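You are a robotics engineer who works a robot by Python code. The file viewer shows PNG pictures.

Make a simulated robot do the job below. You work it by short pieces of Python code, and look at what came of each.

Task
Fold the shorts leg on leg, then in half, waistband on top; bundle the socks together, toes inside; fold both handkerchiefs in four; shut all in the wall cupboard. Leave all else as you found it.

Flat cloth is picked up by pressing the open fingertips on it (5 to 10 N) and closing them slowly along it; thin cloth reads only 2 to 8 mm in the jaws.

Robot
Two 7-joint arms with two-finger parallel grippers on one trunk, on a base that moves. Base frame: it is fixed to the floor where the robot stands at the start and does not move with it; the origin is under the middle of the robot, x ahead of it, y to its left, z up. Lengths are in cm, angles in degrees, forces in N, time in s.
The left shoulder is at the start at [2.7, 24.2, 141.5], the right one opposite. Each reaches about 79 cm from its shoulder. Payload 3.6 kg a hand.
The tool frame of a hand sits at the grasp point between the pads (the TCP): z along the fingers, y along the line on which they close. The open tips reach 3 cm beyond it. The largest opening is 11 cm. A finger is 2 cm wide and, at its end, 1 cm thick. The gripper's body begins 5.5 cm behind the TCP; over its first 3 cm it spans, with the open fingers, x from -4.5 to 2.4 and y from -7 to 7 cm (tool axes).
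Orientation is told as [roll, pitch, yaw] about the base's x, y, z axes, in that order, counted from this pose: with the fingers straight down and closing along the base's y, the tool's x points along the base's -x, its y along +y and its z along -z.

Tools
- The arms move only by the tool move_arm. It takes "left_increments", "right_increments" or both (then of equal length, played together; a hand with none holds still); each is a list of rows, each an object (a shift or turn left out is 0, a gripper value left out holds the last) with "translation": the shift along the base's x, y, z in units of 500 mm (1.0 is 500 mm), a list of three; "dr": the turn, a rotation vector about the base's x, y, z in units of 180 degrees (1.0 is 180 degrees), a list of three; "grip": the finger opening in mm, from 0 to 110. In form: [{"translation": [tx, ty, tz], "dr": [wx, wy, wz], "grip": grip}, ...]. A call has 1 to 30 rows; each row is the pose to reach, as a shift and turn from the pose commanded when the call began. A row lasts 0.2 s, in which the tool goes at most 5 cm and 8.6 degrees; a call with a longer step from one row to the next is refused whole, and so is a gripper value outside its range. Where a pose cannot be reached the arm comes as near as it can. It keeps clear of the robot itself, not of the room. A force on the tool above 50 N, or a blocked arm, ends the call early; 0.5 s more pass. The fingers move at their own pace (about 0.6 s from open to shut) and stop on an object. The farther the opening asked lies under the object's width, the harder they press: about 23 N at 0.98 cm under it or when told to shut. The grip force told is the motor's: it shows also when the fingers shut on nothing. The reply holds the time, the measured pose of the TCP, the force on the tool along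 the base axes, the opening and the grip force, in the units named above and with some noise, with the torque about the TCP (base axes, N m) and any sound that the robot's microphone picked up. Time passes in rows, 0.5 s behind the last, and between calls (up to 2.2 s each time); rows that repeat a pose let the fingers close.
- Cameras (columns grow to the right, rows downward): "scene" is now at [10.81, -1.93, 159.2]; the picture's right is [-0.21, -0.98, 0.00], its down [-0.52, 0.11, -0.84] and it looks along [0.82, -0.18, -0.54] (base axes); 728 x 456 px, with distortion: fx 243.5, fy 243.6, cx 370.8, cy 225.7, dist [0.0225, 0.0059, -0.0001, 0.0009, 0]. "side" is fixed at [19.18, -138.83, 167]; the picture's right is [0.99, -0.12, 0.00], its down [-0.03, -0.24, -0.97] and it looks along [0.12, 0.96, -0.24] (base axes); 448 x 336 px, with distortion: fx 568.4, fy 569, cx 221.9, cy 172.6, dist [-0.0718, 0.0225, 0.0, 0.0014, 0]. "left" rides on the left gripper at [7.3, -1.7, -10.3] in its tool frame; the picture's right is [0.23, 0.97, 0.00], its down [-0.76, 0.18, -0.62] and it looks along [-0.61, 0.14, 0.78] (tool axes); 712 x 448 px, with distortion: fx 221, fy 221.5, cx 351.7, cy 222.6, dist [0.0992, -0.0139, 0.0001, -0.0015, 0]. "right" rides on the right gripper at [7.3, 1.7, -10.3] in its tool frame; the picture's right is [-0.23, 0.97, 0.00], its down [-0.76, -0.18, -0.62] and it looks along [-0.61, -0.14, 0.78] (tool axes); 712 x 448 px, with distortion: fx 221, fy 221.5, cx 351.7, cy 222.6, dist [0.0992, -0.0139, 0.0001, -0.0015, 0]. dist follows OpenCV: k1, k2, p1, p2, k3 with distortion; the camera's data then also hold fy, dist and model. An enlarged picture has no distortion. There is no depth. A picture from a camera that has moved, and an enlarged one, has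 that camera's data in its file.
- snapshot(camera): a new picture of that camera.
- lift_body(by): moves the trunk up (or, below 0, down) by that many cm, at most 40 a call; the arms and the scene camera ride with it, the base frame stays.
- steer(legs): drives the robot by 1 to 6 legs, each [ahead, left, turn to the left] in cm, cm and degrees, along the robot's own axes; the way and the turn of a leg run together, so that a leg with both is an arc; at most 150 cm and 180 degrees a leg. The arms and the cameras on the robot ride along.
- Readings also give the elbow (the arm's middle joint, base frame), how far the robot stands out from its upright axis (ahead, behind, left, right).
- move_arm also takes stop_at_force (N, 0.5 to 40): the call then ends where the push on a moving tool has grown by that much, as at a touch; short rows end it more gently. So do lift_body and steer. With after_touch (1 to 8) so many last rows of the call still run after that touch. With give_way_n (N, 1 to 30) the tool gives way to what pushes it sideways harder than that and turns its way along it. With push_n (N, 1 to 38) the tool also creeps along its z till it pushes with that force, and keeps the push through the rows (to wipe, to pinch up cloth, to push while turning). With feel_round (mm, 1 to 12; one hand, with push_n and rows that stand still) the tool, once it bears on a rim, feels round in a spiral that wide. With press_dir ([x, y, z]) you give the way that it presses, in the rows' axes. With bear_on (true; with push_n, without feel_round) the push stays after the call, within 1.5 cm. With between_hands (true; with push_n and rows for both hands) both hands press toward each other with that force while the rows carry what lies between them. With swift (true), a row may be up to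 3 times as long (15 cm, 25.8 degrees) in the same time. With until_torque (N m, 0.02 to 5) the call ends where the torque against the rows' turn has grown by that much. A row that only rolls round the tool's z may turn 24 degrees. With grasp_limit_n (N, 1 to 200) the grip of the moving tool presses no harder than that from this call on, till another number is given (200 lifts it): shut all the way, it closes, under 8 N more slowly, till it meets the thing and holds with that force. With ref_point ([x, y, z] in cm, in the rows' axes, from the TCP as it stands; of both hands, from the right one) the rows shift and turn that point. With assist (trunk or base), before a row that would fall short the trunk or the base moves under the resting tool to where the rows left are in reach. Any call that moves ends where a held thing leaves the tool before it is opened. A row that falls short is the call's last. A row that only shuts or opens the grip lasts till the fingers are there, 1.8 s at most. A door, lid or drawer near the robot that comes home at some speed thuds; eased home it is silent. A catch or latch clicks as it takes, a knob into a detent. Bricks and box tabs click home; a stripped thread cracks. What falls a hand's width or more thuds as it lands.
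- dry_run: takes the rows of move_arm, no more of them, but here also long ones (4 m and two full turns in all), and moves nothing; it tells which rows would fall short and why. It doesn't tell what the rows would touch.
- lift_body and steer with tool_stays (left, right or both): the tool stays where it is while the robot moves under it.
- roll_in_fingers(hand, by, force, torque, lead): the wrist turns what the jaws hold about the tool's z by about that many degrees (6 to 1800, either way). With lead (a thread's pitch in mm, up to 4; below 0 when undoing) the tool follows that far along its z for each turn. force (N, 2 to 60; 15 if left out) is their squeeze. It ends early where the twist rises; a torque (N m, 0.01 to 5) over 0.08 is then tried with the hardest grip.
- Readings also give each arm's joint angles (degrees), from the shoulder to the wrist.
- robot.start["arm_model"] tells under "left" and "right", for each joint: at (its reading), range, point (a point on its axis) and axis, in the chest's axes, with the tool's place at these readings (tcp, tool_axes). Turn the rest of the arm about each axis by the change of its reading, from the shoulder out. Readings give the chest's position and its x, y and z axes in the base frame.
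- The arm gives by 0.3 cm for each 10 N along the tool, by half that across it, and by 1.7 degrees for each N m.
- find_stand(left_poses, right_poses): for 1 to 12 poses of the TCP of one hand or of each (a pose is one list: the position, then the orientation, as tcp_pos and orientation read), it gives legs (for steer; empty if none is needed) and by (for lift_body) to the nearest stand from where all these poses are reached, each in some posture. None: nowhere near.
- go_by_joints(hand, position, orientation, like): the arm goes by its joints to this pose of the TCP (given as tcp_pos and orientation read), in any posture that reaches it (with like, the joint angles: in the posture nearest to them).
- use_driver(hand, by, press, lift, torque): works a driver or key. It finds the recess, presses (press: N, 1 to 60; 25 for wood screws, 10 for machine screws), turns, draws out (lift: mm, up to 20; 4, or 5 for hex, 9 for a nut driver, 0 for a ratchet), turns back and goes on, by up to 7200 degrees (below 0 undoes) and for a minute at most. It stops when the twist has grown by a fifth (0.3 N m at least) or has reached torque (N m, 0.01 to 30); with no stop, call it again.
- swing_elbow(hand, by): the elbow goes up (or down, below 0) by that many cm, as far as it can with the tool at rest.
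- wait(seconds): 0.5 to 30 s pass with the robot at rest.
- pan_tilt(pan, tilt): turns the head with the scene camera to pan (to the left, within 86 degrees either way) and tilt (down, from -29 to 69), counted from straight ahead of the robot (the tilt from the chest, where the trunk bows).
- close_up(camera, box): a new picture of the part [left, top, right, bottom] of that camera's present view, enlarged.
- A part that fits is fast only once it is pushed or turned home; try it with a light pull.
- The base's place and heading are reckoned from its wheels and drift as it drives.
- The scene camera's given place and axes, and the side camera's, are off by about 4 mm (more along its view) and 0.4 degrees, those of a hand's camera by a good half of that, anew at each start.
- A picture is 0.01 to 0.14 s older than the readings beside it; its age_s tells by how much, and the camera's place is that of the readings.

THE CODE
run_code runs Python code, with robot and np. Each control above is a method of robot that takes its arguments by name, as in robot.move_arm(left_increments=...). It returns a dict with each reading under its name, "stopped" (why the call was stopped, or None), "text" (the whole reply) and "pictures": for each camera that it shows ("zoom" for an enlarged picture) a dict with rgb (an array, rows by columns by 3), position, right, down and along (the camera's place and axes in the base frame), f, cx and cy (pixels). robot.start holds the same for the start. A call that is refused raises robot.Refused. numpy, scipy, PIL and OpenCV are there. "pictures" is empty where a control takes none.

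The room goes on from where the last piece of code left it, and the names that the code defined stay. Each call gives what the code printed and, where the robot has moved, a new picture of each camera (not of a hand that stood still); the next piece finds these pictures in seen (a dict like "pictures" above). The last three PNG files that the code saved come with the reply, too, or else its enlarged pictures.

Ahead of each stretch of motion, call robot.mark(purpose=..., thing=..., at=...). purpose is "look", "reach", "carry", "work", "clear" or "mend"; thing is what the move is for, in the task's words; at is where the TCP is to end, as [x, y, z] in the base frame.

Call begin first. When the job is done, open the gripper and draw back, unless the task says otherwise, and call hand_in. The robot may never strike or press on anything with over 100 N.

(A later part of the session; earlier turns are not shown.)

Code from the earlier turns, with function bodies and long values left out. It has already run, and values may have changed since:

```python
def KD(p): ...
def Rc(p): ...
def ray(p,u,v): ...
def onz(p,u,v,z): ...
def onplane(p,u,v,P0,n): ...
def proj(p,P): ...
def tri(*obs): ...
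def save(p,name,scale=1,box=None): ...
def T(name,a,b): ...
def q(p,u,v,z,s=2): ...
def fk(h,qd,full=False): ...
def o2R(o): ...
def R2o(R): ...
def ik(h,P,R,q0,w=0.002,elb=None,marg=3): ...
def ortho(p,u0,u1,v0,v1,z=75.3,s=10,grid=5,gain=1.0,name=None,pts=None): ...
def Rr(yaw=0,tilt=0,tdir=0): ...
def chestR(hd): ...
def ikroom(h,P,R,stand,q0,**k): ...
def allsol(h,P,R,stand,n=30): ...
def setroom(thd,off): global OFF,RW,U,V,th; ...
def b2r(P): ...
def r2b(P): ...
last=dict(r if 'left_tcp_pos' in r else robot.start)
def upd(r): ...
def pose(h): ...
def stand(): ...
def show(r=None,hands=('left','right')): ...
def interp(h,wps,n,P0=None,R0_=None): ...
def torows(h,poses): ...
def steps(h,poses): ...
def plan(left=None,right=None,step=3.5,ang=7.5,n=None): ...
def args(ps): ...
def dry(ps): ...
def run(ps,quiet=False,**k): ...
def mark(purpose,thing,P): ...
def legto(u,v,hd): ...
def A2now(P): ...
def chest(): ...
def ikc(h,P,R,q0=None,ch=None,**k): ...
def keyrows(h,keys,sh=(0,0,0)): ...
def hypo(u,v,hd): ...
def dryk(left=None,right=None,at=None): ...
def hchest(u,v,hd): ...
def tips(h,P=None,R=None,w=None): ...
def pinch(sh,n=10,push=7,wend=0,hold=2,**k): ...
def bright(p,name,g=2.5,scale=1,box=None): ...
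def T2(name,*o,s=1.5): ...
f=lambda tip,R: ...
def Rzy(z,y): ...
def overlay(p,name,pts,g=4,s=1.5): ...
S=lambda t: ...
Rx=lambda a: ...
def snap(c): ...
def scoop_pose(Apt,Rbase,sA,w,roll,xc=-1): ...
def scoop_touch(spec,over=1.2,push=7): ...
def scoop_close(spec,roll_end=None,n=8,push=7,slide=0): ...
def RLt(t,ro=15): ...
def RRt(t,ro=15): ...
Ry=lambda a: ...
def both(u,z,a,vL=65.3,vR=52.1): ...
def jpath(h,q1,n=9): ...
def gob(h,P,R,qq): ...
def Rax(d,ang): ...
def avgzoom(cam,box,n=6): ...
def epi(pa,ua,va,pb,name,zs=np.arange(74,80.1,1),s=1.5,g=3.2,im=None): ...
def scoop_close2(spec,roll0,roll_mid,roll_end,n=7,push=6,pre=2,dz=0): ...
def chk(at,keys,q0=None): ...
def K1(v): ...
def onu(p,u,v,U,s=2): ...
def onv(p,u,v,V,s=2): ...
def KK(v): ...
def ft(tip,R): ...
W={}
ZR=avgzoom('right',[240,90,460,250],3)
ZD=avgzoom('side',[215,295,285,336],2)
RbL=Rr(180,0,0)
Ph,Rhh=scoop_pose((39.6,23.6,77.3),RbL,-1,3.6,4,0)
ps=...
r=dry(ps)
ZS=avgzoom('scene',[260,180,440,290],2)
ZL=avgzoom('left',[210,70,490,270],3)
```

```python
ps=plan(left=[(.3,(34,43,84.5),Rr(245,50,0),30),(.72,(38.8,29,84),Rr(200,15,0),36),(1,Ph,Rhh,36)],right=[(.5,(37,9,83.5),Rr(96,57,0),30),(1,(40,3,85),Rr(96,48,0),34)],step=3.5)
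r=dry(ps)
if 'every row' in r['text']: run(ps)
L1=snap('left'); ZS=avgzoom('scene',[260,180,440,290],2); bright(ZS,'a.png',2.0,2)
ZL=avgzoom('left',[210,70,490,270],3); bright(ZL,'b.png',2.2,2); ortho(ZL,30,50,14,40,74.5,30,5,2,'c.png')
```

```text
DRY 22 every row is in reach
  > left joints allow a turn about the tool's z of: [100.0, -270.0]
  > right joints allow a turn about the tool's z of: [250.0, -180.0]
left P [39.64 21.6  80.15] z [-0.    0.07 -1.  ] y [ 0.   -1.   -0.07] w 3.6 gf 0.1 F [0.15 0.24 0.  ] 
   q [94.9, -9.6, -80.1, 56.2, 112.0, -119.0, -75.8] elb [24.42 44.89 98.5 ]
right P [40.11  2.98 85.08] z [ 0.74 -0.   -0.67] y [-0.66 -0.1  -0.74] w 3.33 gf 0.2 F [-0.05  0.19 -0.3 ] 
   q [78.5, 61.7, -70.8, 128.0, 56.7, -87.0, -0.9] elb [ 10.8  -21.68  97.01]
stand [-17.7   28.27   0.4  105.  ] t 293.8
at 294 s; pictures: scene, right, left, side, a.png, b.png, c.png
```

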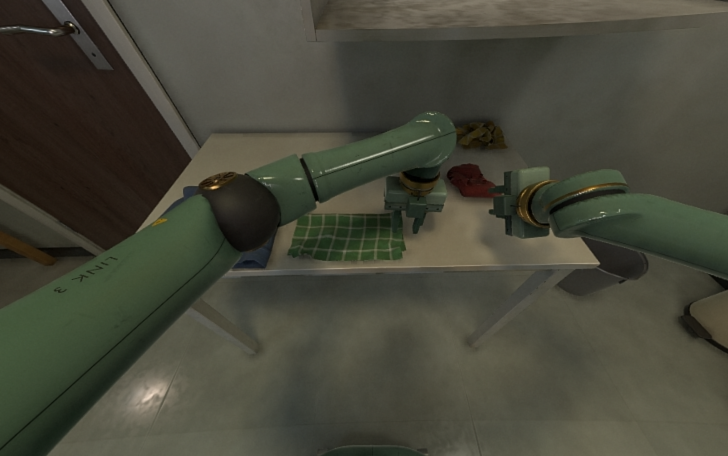

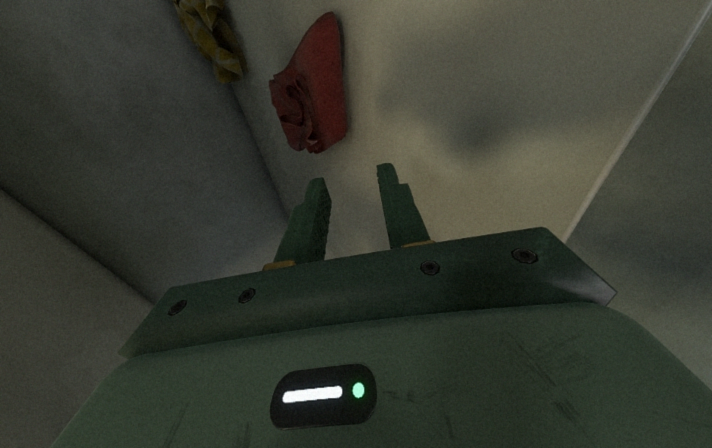

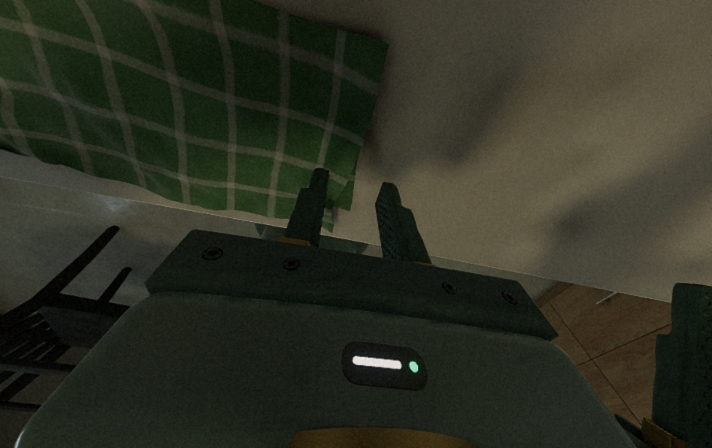

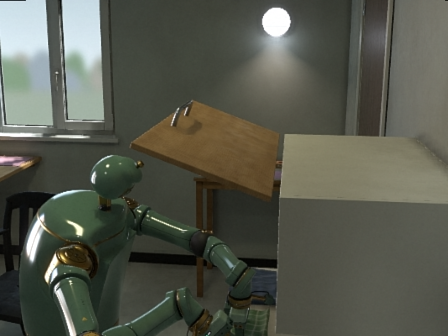

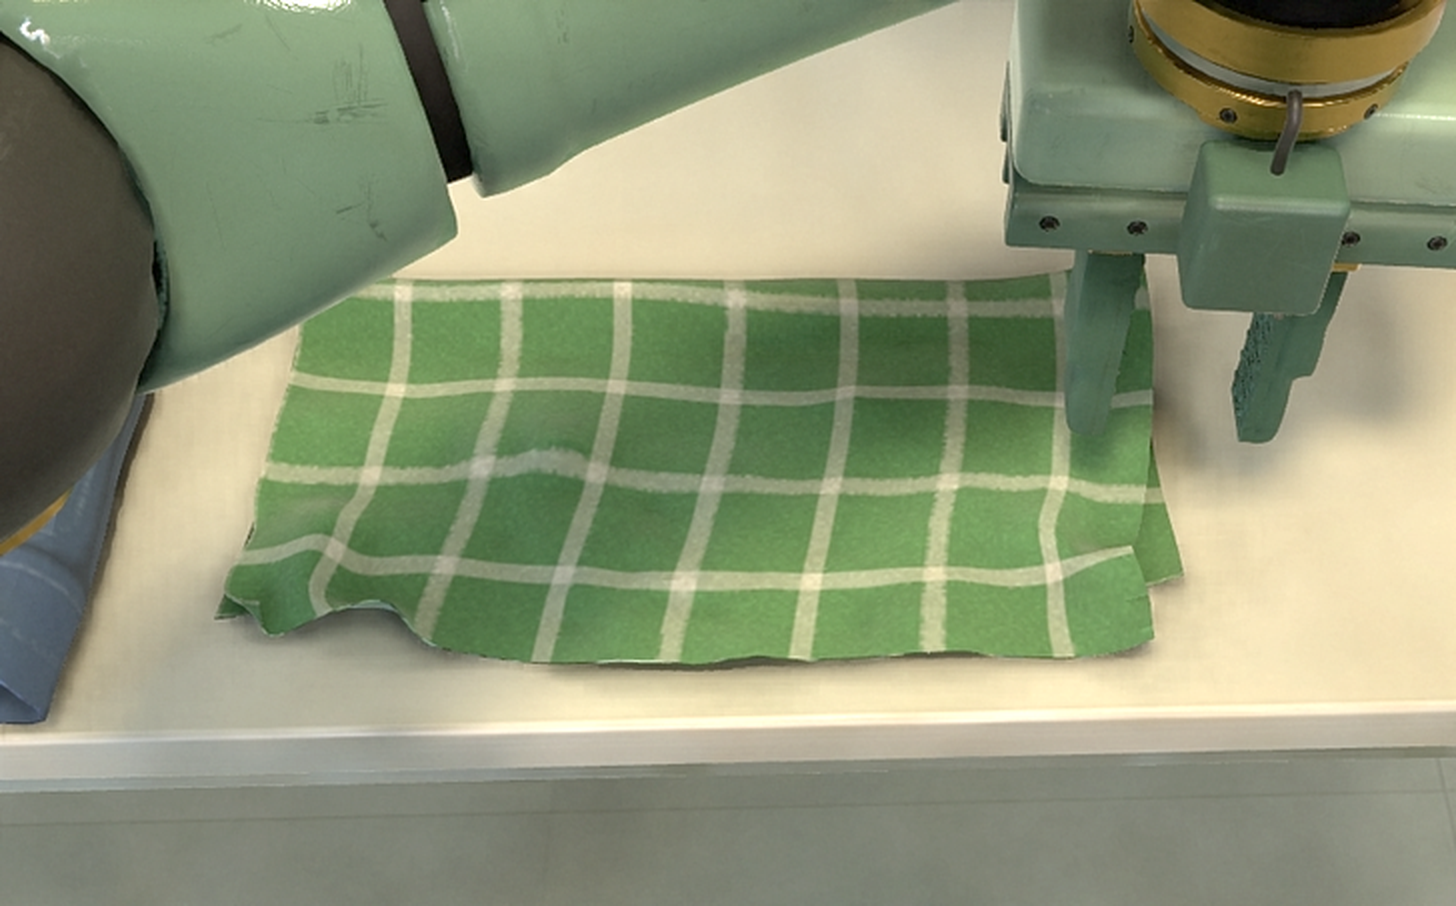

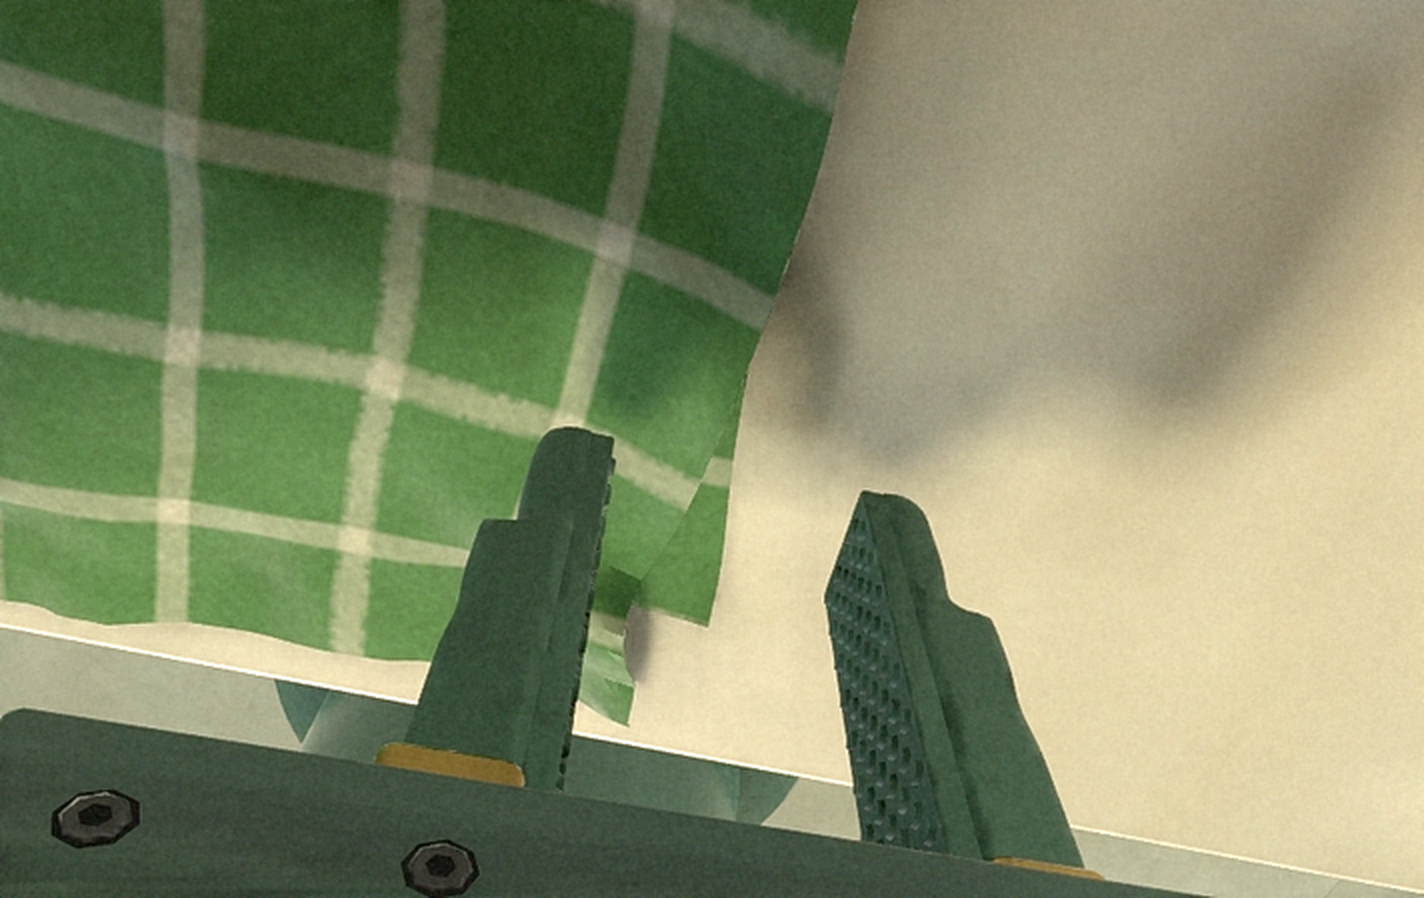

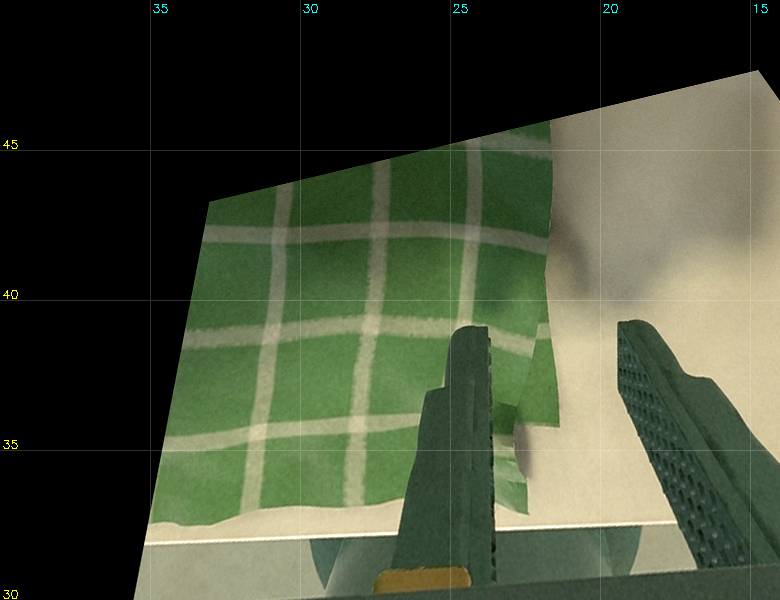

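```python
specL={'left':((39.9,24.1,74.5),RbL,-1,3.4,4,0)}
PL,RL=scoop_pose(*specL['left'])
mark('reach','green handkerchief',PL)
scoop_touch(specL,over=1.0,push=6)
ps=scoop_close2(specL,4,4,9,n=7,pre=0); run(ps,push_n=6,press_dir=[0,0,-1])
ZS=avgzoom('scene',[260,180,440,290],2); bright(ZS,'a.png',2.0,2)
ZL=avgzoom('left',[210,70,490,270],3); bright(ZL,'b.png',2.5,1.5)
```

```text
> left joints allow a turn about the tool's z of: [90.0, -280.0]
left P [39.87 22.28 77.3 ] z [ 0.01  0.06 -1.  ] y [-0.01 -1.   -0.06] w 3.25 gf 0.2 F [-1.54  1.69  5.9 ] 
   q [91.6, -8.7, -80.5, 56.0, 107.0, -115.4, -79.3] elb [24.1  45.43 96.81]
stand [-17.71  28.28   0.4  105.01] t 296.6
  > left joints allow a turn about the tool's z of: [100.0, -270.0]
left P [39.92 23.37 77.3 ] z [ 0.    0.16 -0.99] y [ 0.01 -0.99 -0.16] w 0.17 gf 18.4 F [ 0.84 -0.52  7.5 ] 
   q [92.8, -10.1, -82.7, 53.6, 109.4, -120.2, -76.4] elb [24.08 44.62 97.3 ]
stand [-17.7   28.27   0.4  105.01] t 298.8
at 299 s; pictures: scene, left, side, a.png, b.png
```

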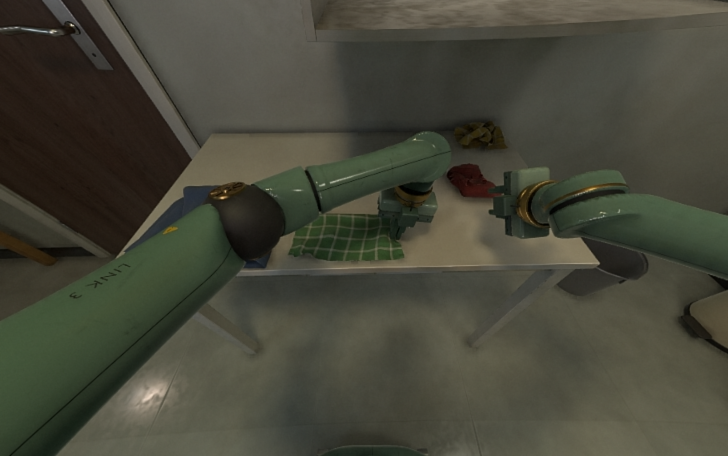

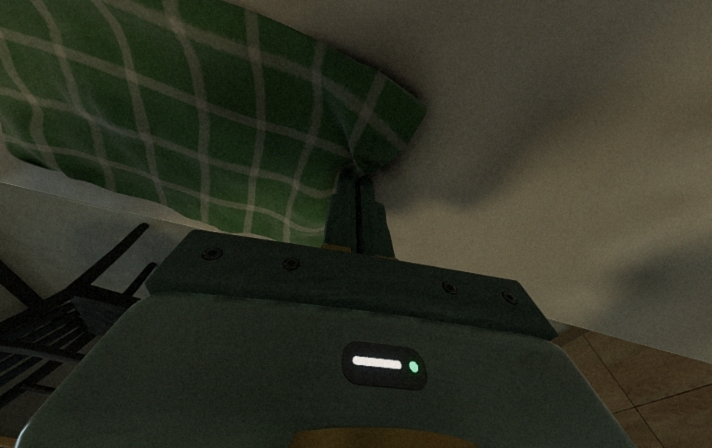

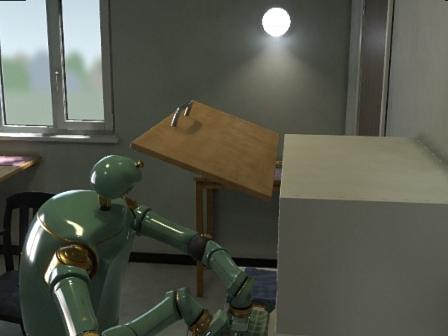

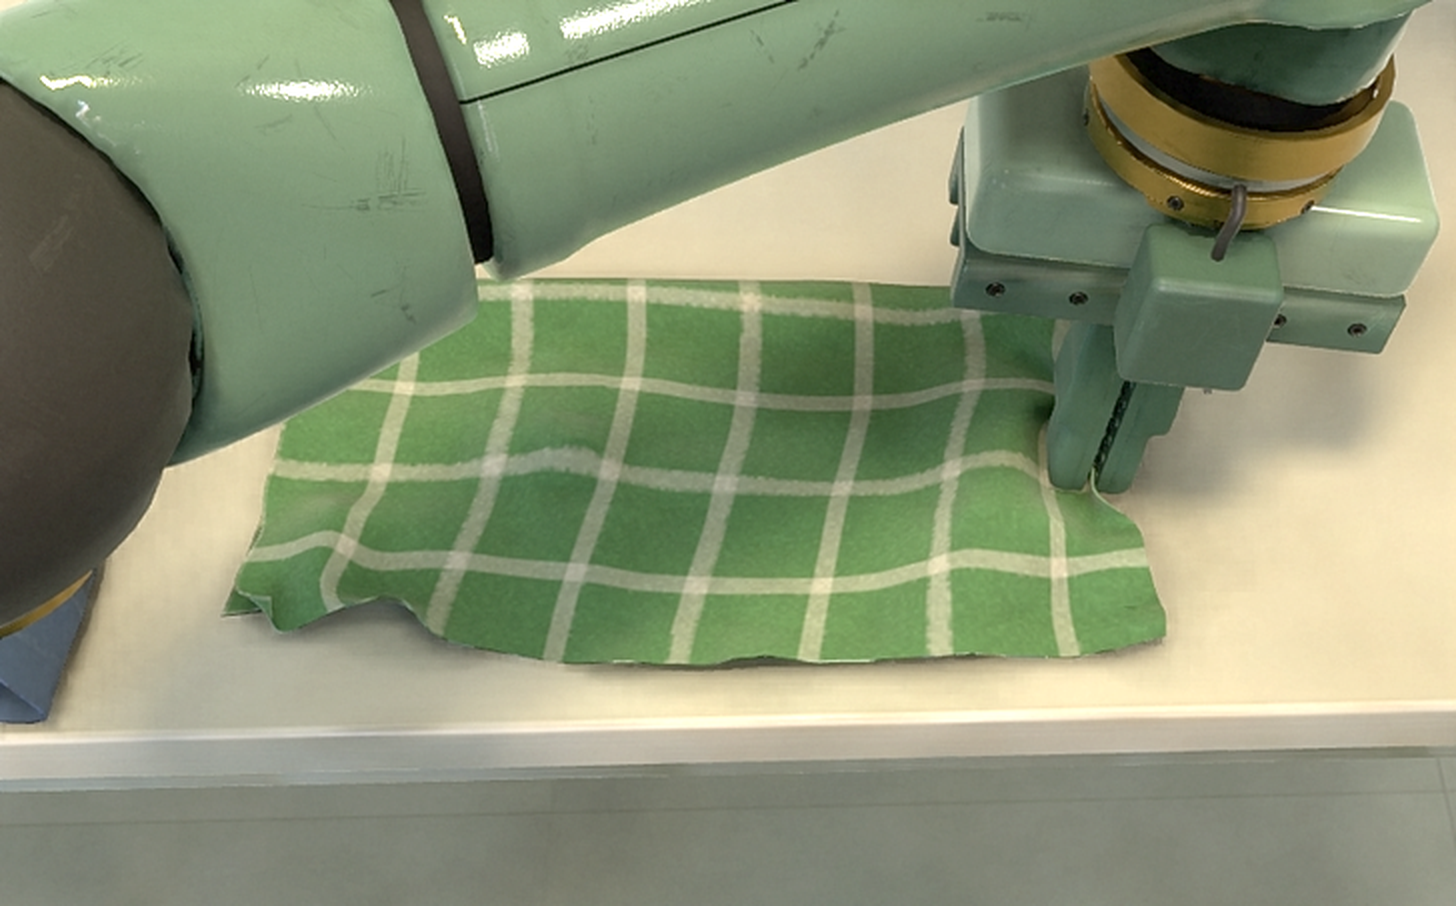

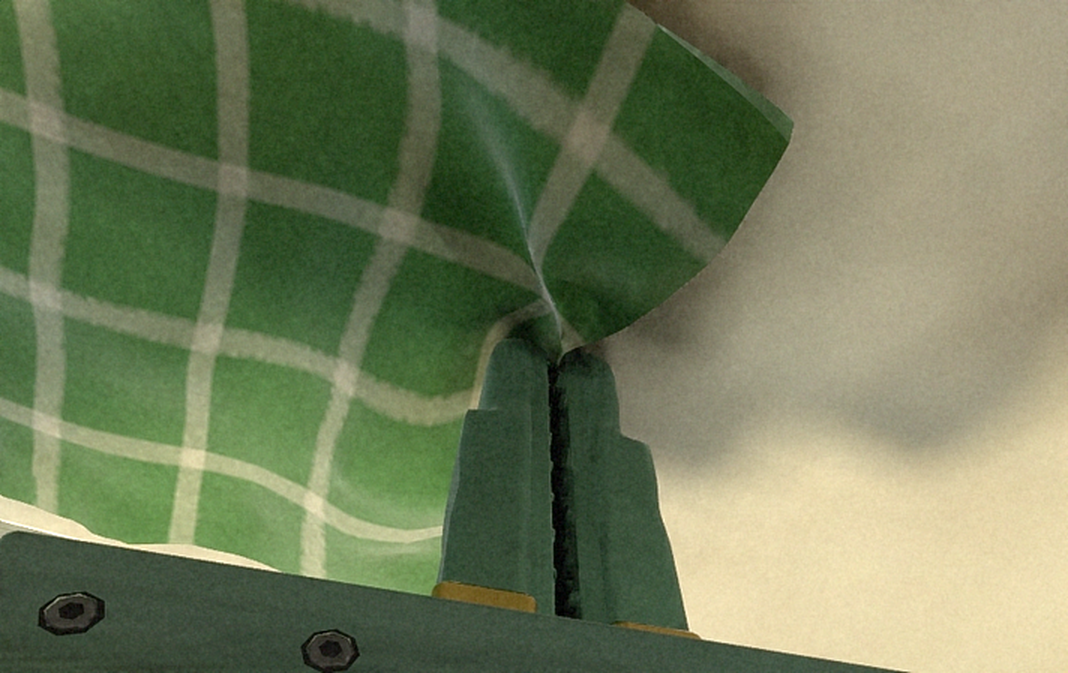

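```python
mark('work','green handkerchief',(39.9,46.5,79))
Rl=lambda a: Rx(a)@Rr(180,0,0)
print(Rl(-30)[:,2])
ps=plan(left=[(1,)+ft((39.9,25.6,78.6),Rl(0)),(2,)+ft((39.9,29.2,82),Rl(-13)),(3,)+ft((39.9,34.5,83.6),Rl(-28))],step=1.8)
r=dry(ps)
if 'every row' in r['text']: run(ps)
ZS=avgzoom('scene',[260,170,440,280],2); bright(ZS,'a.png',2.0,2)
ZL=avgzoom('left',[210,70,490,270],3); bright(ZL,'b.png',2.5,1.5)
ZD=avgzoom('side',[210,290,290,336],2); bright(ZD,'c.png',2,2)
```

```text
[ 0.   -0.5  -0.87]
DRY 12 every row is in reach
  > left joints allow a turn about the tool's z of: [90.0, -310.0]
left P [39.9  36.01 85.91] z [-0.01 -0.47 -0.88] y [-0.   -0.88  0.47] w 0.17 gf 18.3 F [ 0.14 -0.17  0.  ] 
   q [82.7, 27.9, -57.3, 91.9, 117.7, -105.5, -91.1] elb [21.42 65.39 94.01]
stand [-17.7   28.27   0.4  105.  ] t 301.8
at 302 s; pictures: scene, left, side, a.png, b.png, c.png
```

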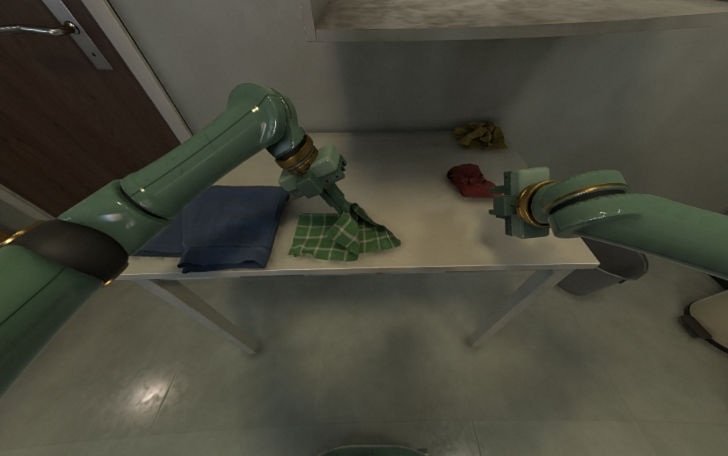

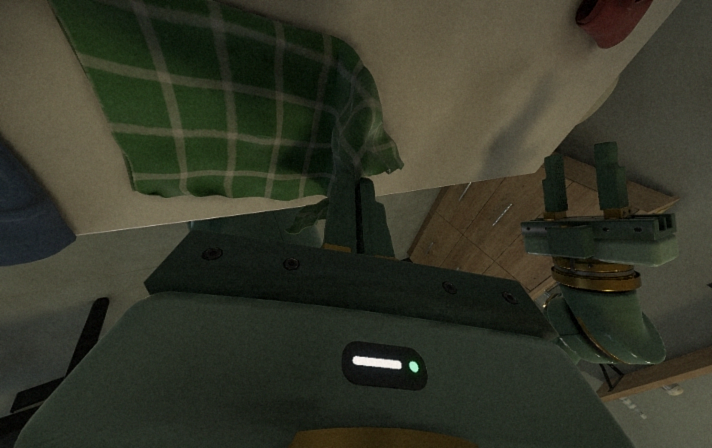

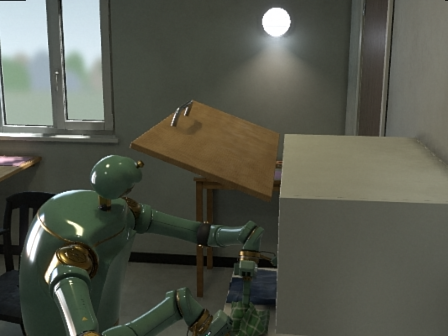

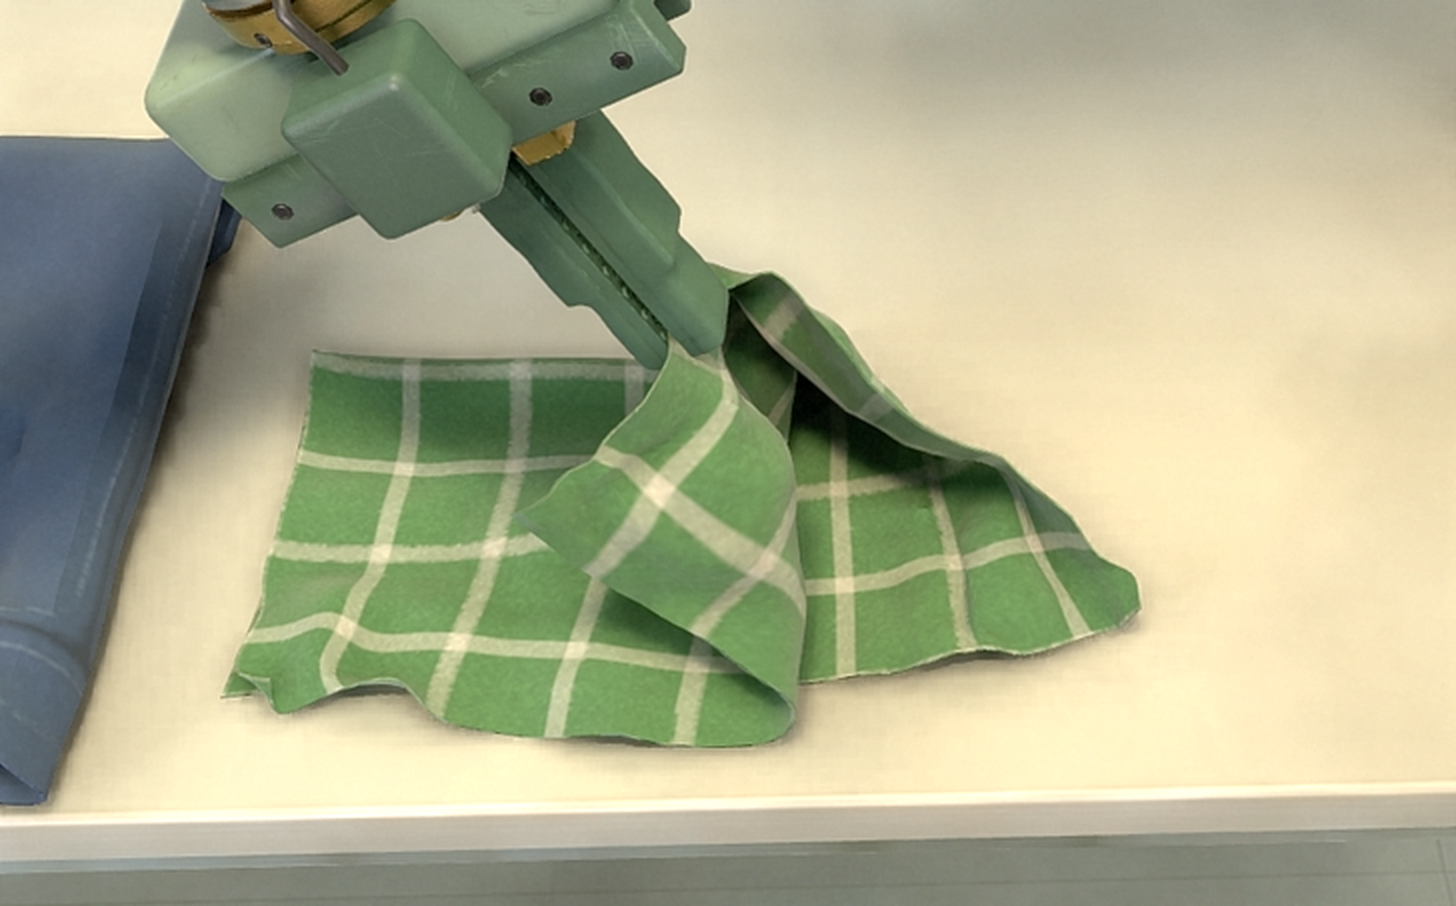

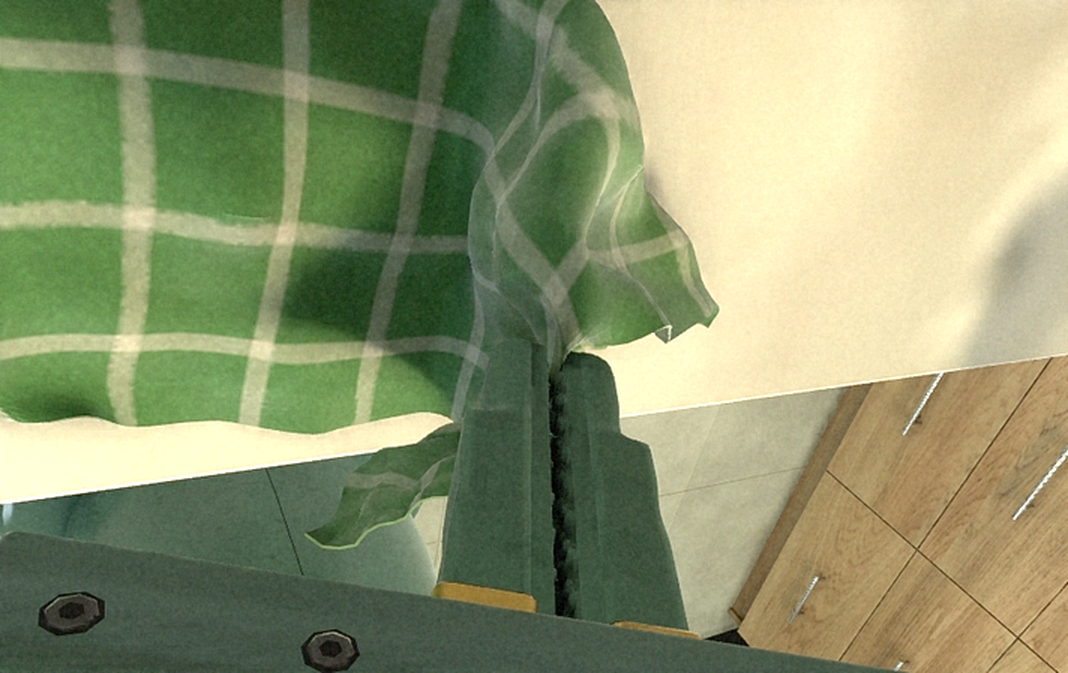

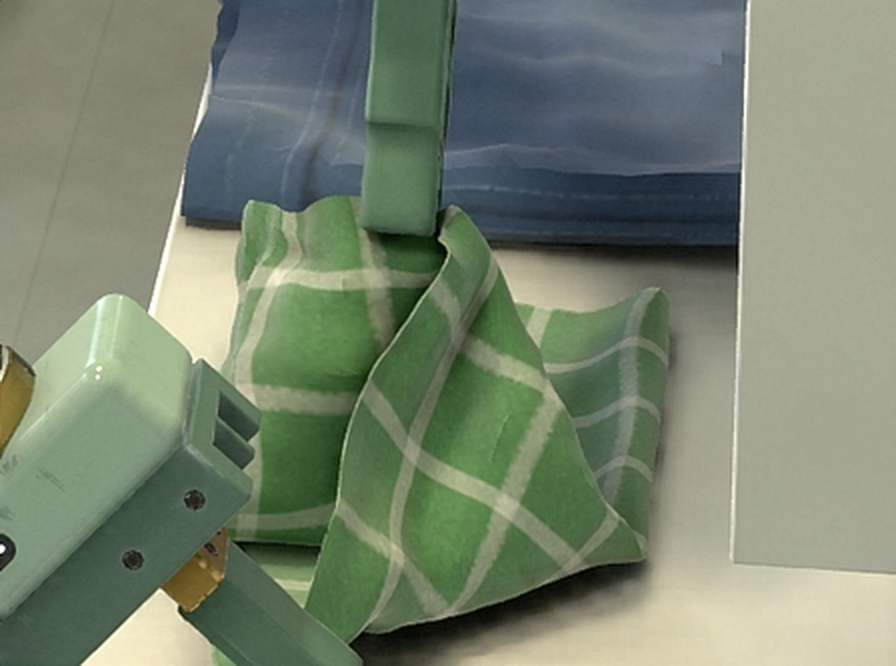

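```python
mark('mend','green handkerchief',(41.6,23,78))
K=[(1,)+ft((40.4,29,83),Rl(-5)),(2,)+ft((41.2,24.8,79.6),Rl(14)),(3,)+ft((41.7,23.5,75.2),Rl(18))]
ps=plan(left=K,step=1.8)
r=dry(ps)
if 'every row' in r['text']: run(ps)
print(last['left_ft_torque'] if 'left_ft_torque' in last else [k for k in last if 'left' in k])
ZS=avgzoom('scene',[260,180,440,290],2); bright(ZS,'a.png',2.0,2)
ZL=avgzoom('left',[210,70,490,270],3); bright(ZL,'b.png',2.5,1.5)
ZD=avgzoom('side',[210,290,290,336],2); bright(ZD,'c.png',2,2)
```

```text
DRY 14 every row is in reach
  > left joints allow a turn about the tool's z of: [0.0, 0.0]
left P [41.62 22.71 78.07] z [ 0.    0.3  -0.95] y [-0.   -0.95 -0.3 ] w 0.17 gf 19.1 F [-0.34  0.54 -0.4 ] 
   q [96.6, -23.3, -88.0, 29.1, 111.1, -122.0, -85.9] elb [21.8  37.91 99.52]
stand [-17.7   28.27   0.4  105.05] t 306.0
['left_tcp_pos', 'left_orientation', 'left_ft_force', 'left_torque', 'left_width', 'left_grip_force', 'left_joint angles', 'left_elbow', 'trunk travel left (down, up)', "left joints allow a turn about the tool's z of", 'stopped in row 6 (left hand)', 'left_mean force', 'stopped in row 3 (left hand)', 'left hand out of reach, approached as far as the arm can', 'stopped in row 2 (left hand)']
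at 306 s; pictures: scene, left, side, a.png, b.png, c.png
```

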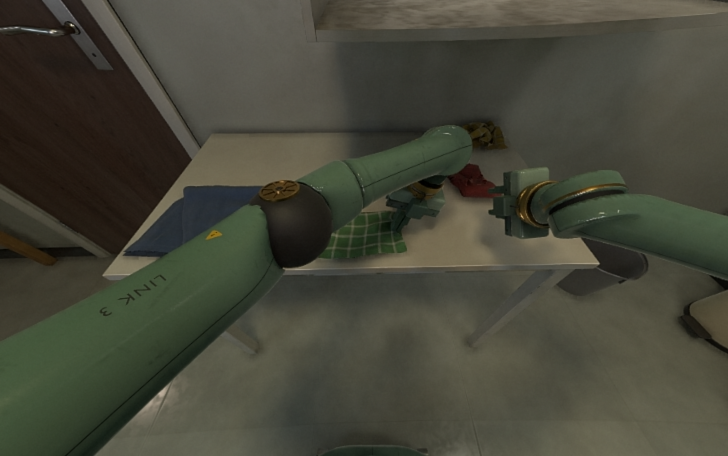

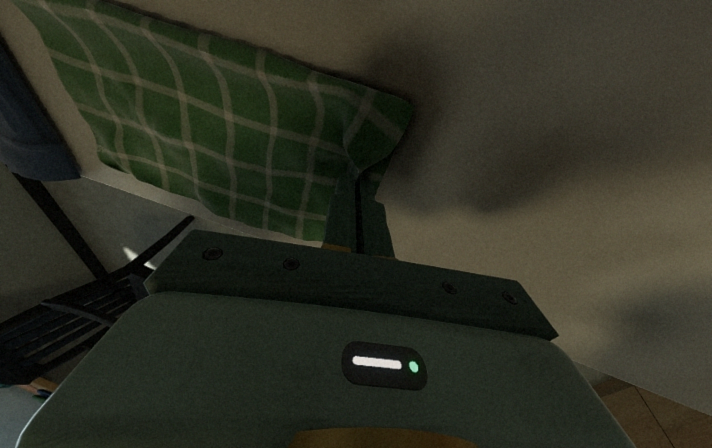

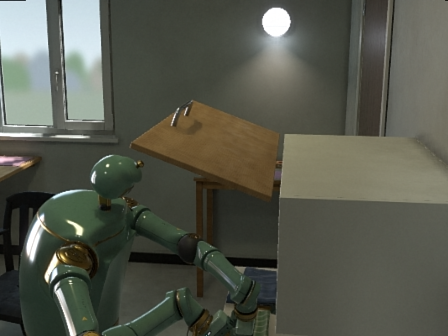

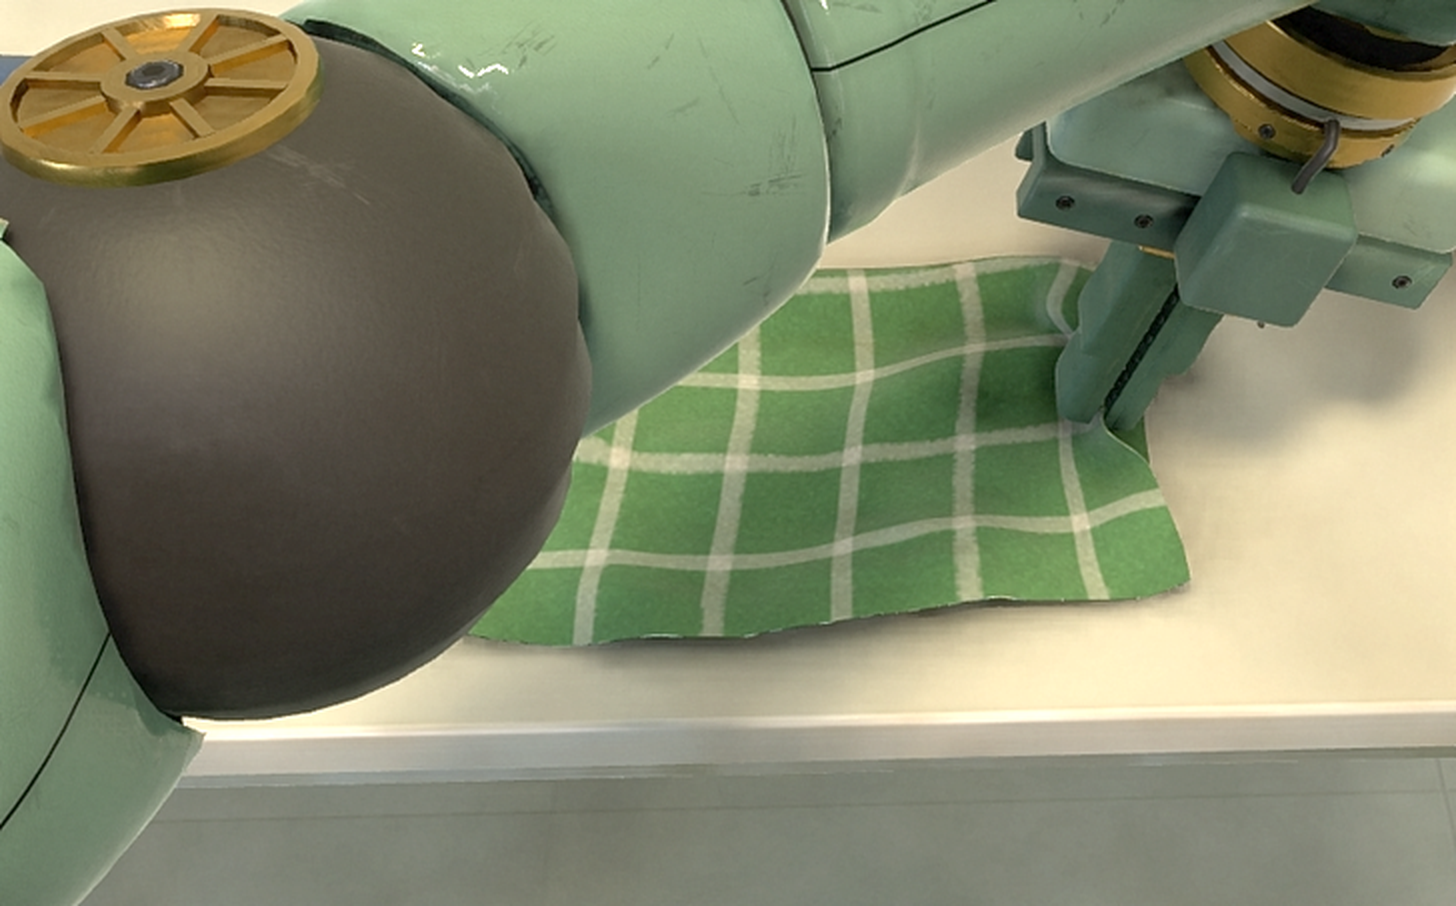

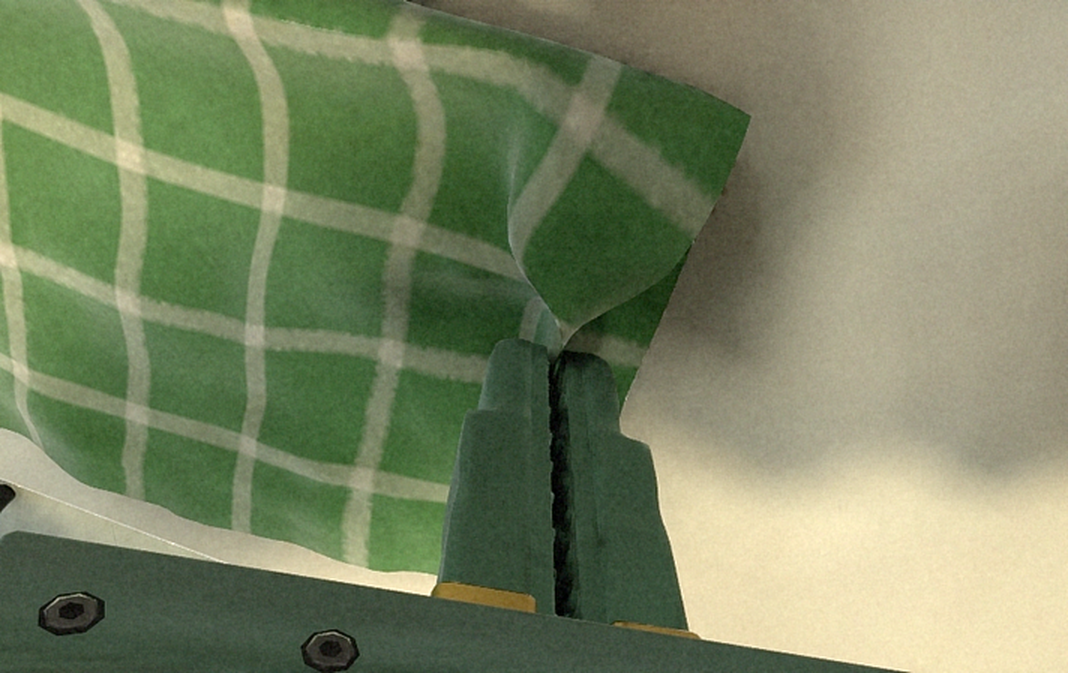

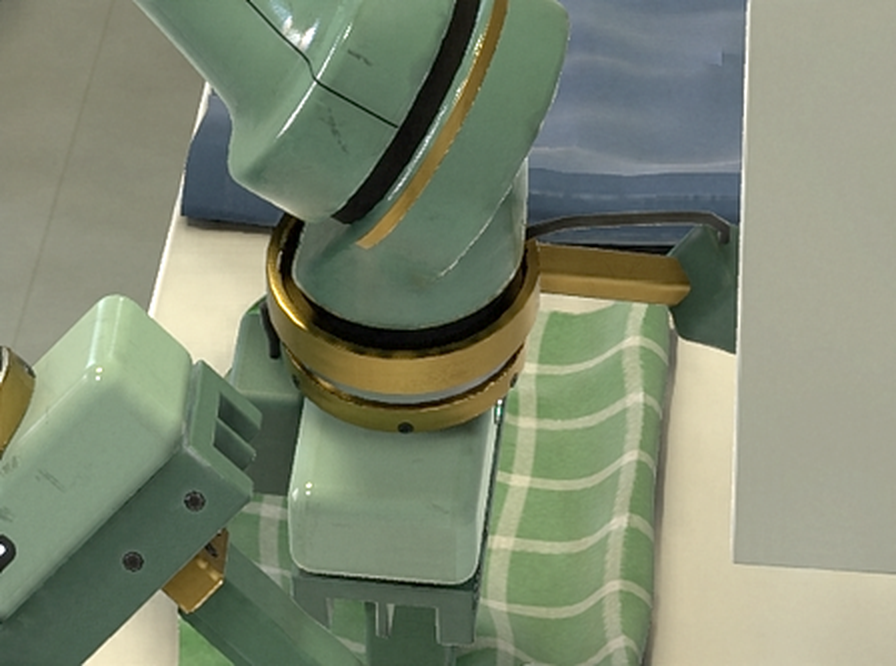

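```python
P0,R0l=pose('left')
Ph,Rhh=scoop_pose((40.8,24.4,76.6),RbL,-1,3.8,2,0)
mark('mend','green handkerchief',Ph)
ps={'left':[(P0+[0,-.5,0.1],R0l,14),(P0+[0,-.9,.3],Rl(15),28),(P0+[-.3,-.8,1.0],Rl(11),38),((P0+Ph)/2+[0,-.2,.8],Rl(6),38),(Ph,Rhh,38)]}
run(ps)
print(last['left_torque'])
ZS=avgzoom('scene',[280,180,440,280],2); bright(ZS,'a.png',2.0,2)
ZL=avgzoom('left',[210,40,490,260],3); bright(ZL,'b.png',2.5,2); ortho(ZL,30,50,14,40,74.4,30,5,2.5,'c.png')
```

```text
> left hand out of reach, approached as far as the arm can: row 1 (row 1: joint 2 at its end (1 is at the shoulder); short by 0.7 cm and 0.0 degrees)
  > left joints allow a turn about the tool's z of: [90.0, -260.0]
left P [41.57 22.68 78.1 ] z [ 0.    0.3  -0.95] y [-0.   -0.95 -0.3 ] w 1.36 gf 0.1 F [-0.19  0.37 -0.2 ] 
   q [96.6, -23.3, -88.1, 29.2, 111.3, -122.1, -85.7] elb [21.8  37.91 99.52]
stand [-17.7   28.27   0.4  105.03] t 306.5
[-0.04, -0.01, -0.01]
at 307 s; pictures: scene, left, side, a.png, b.png, c.png
```

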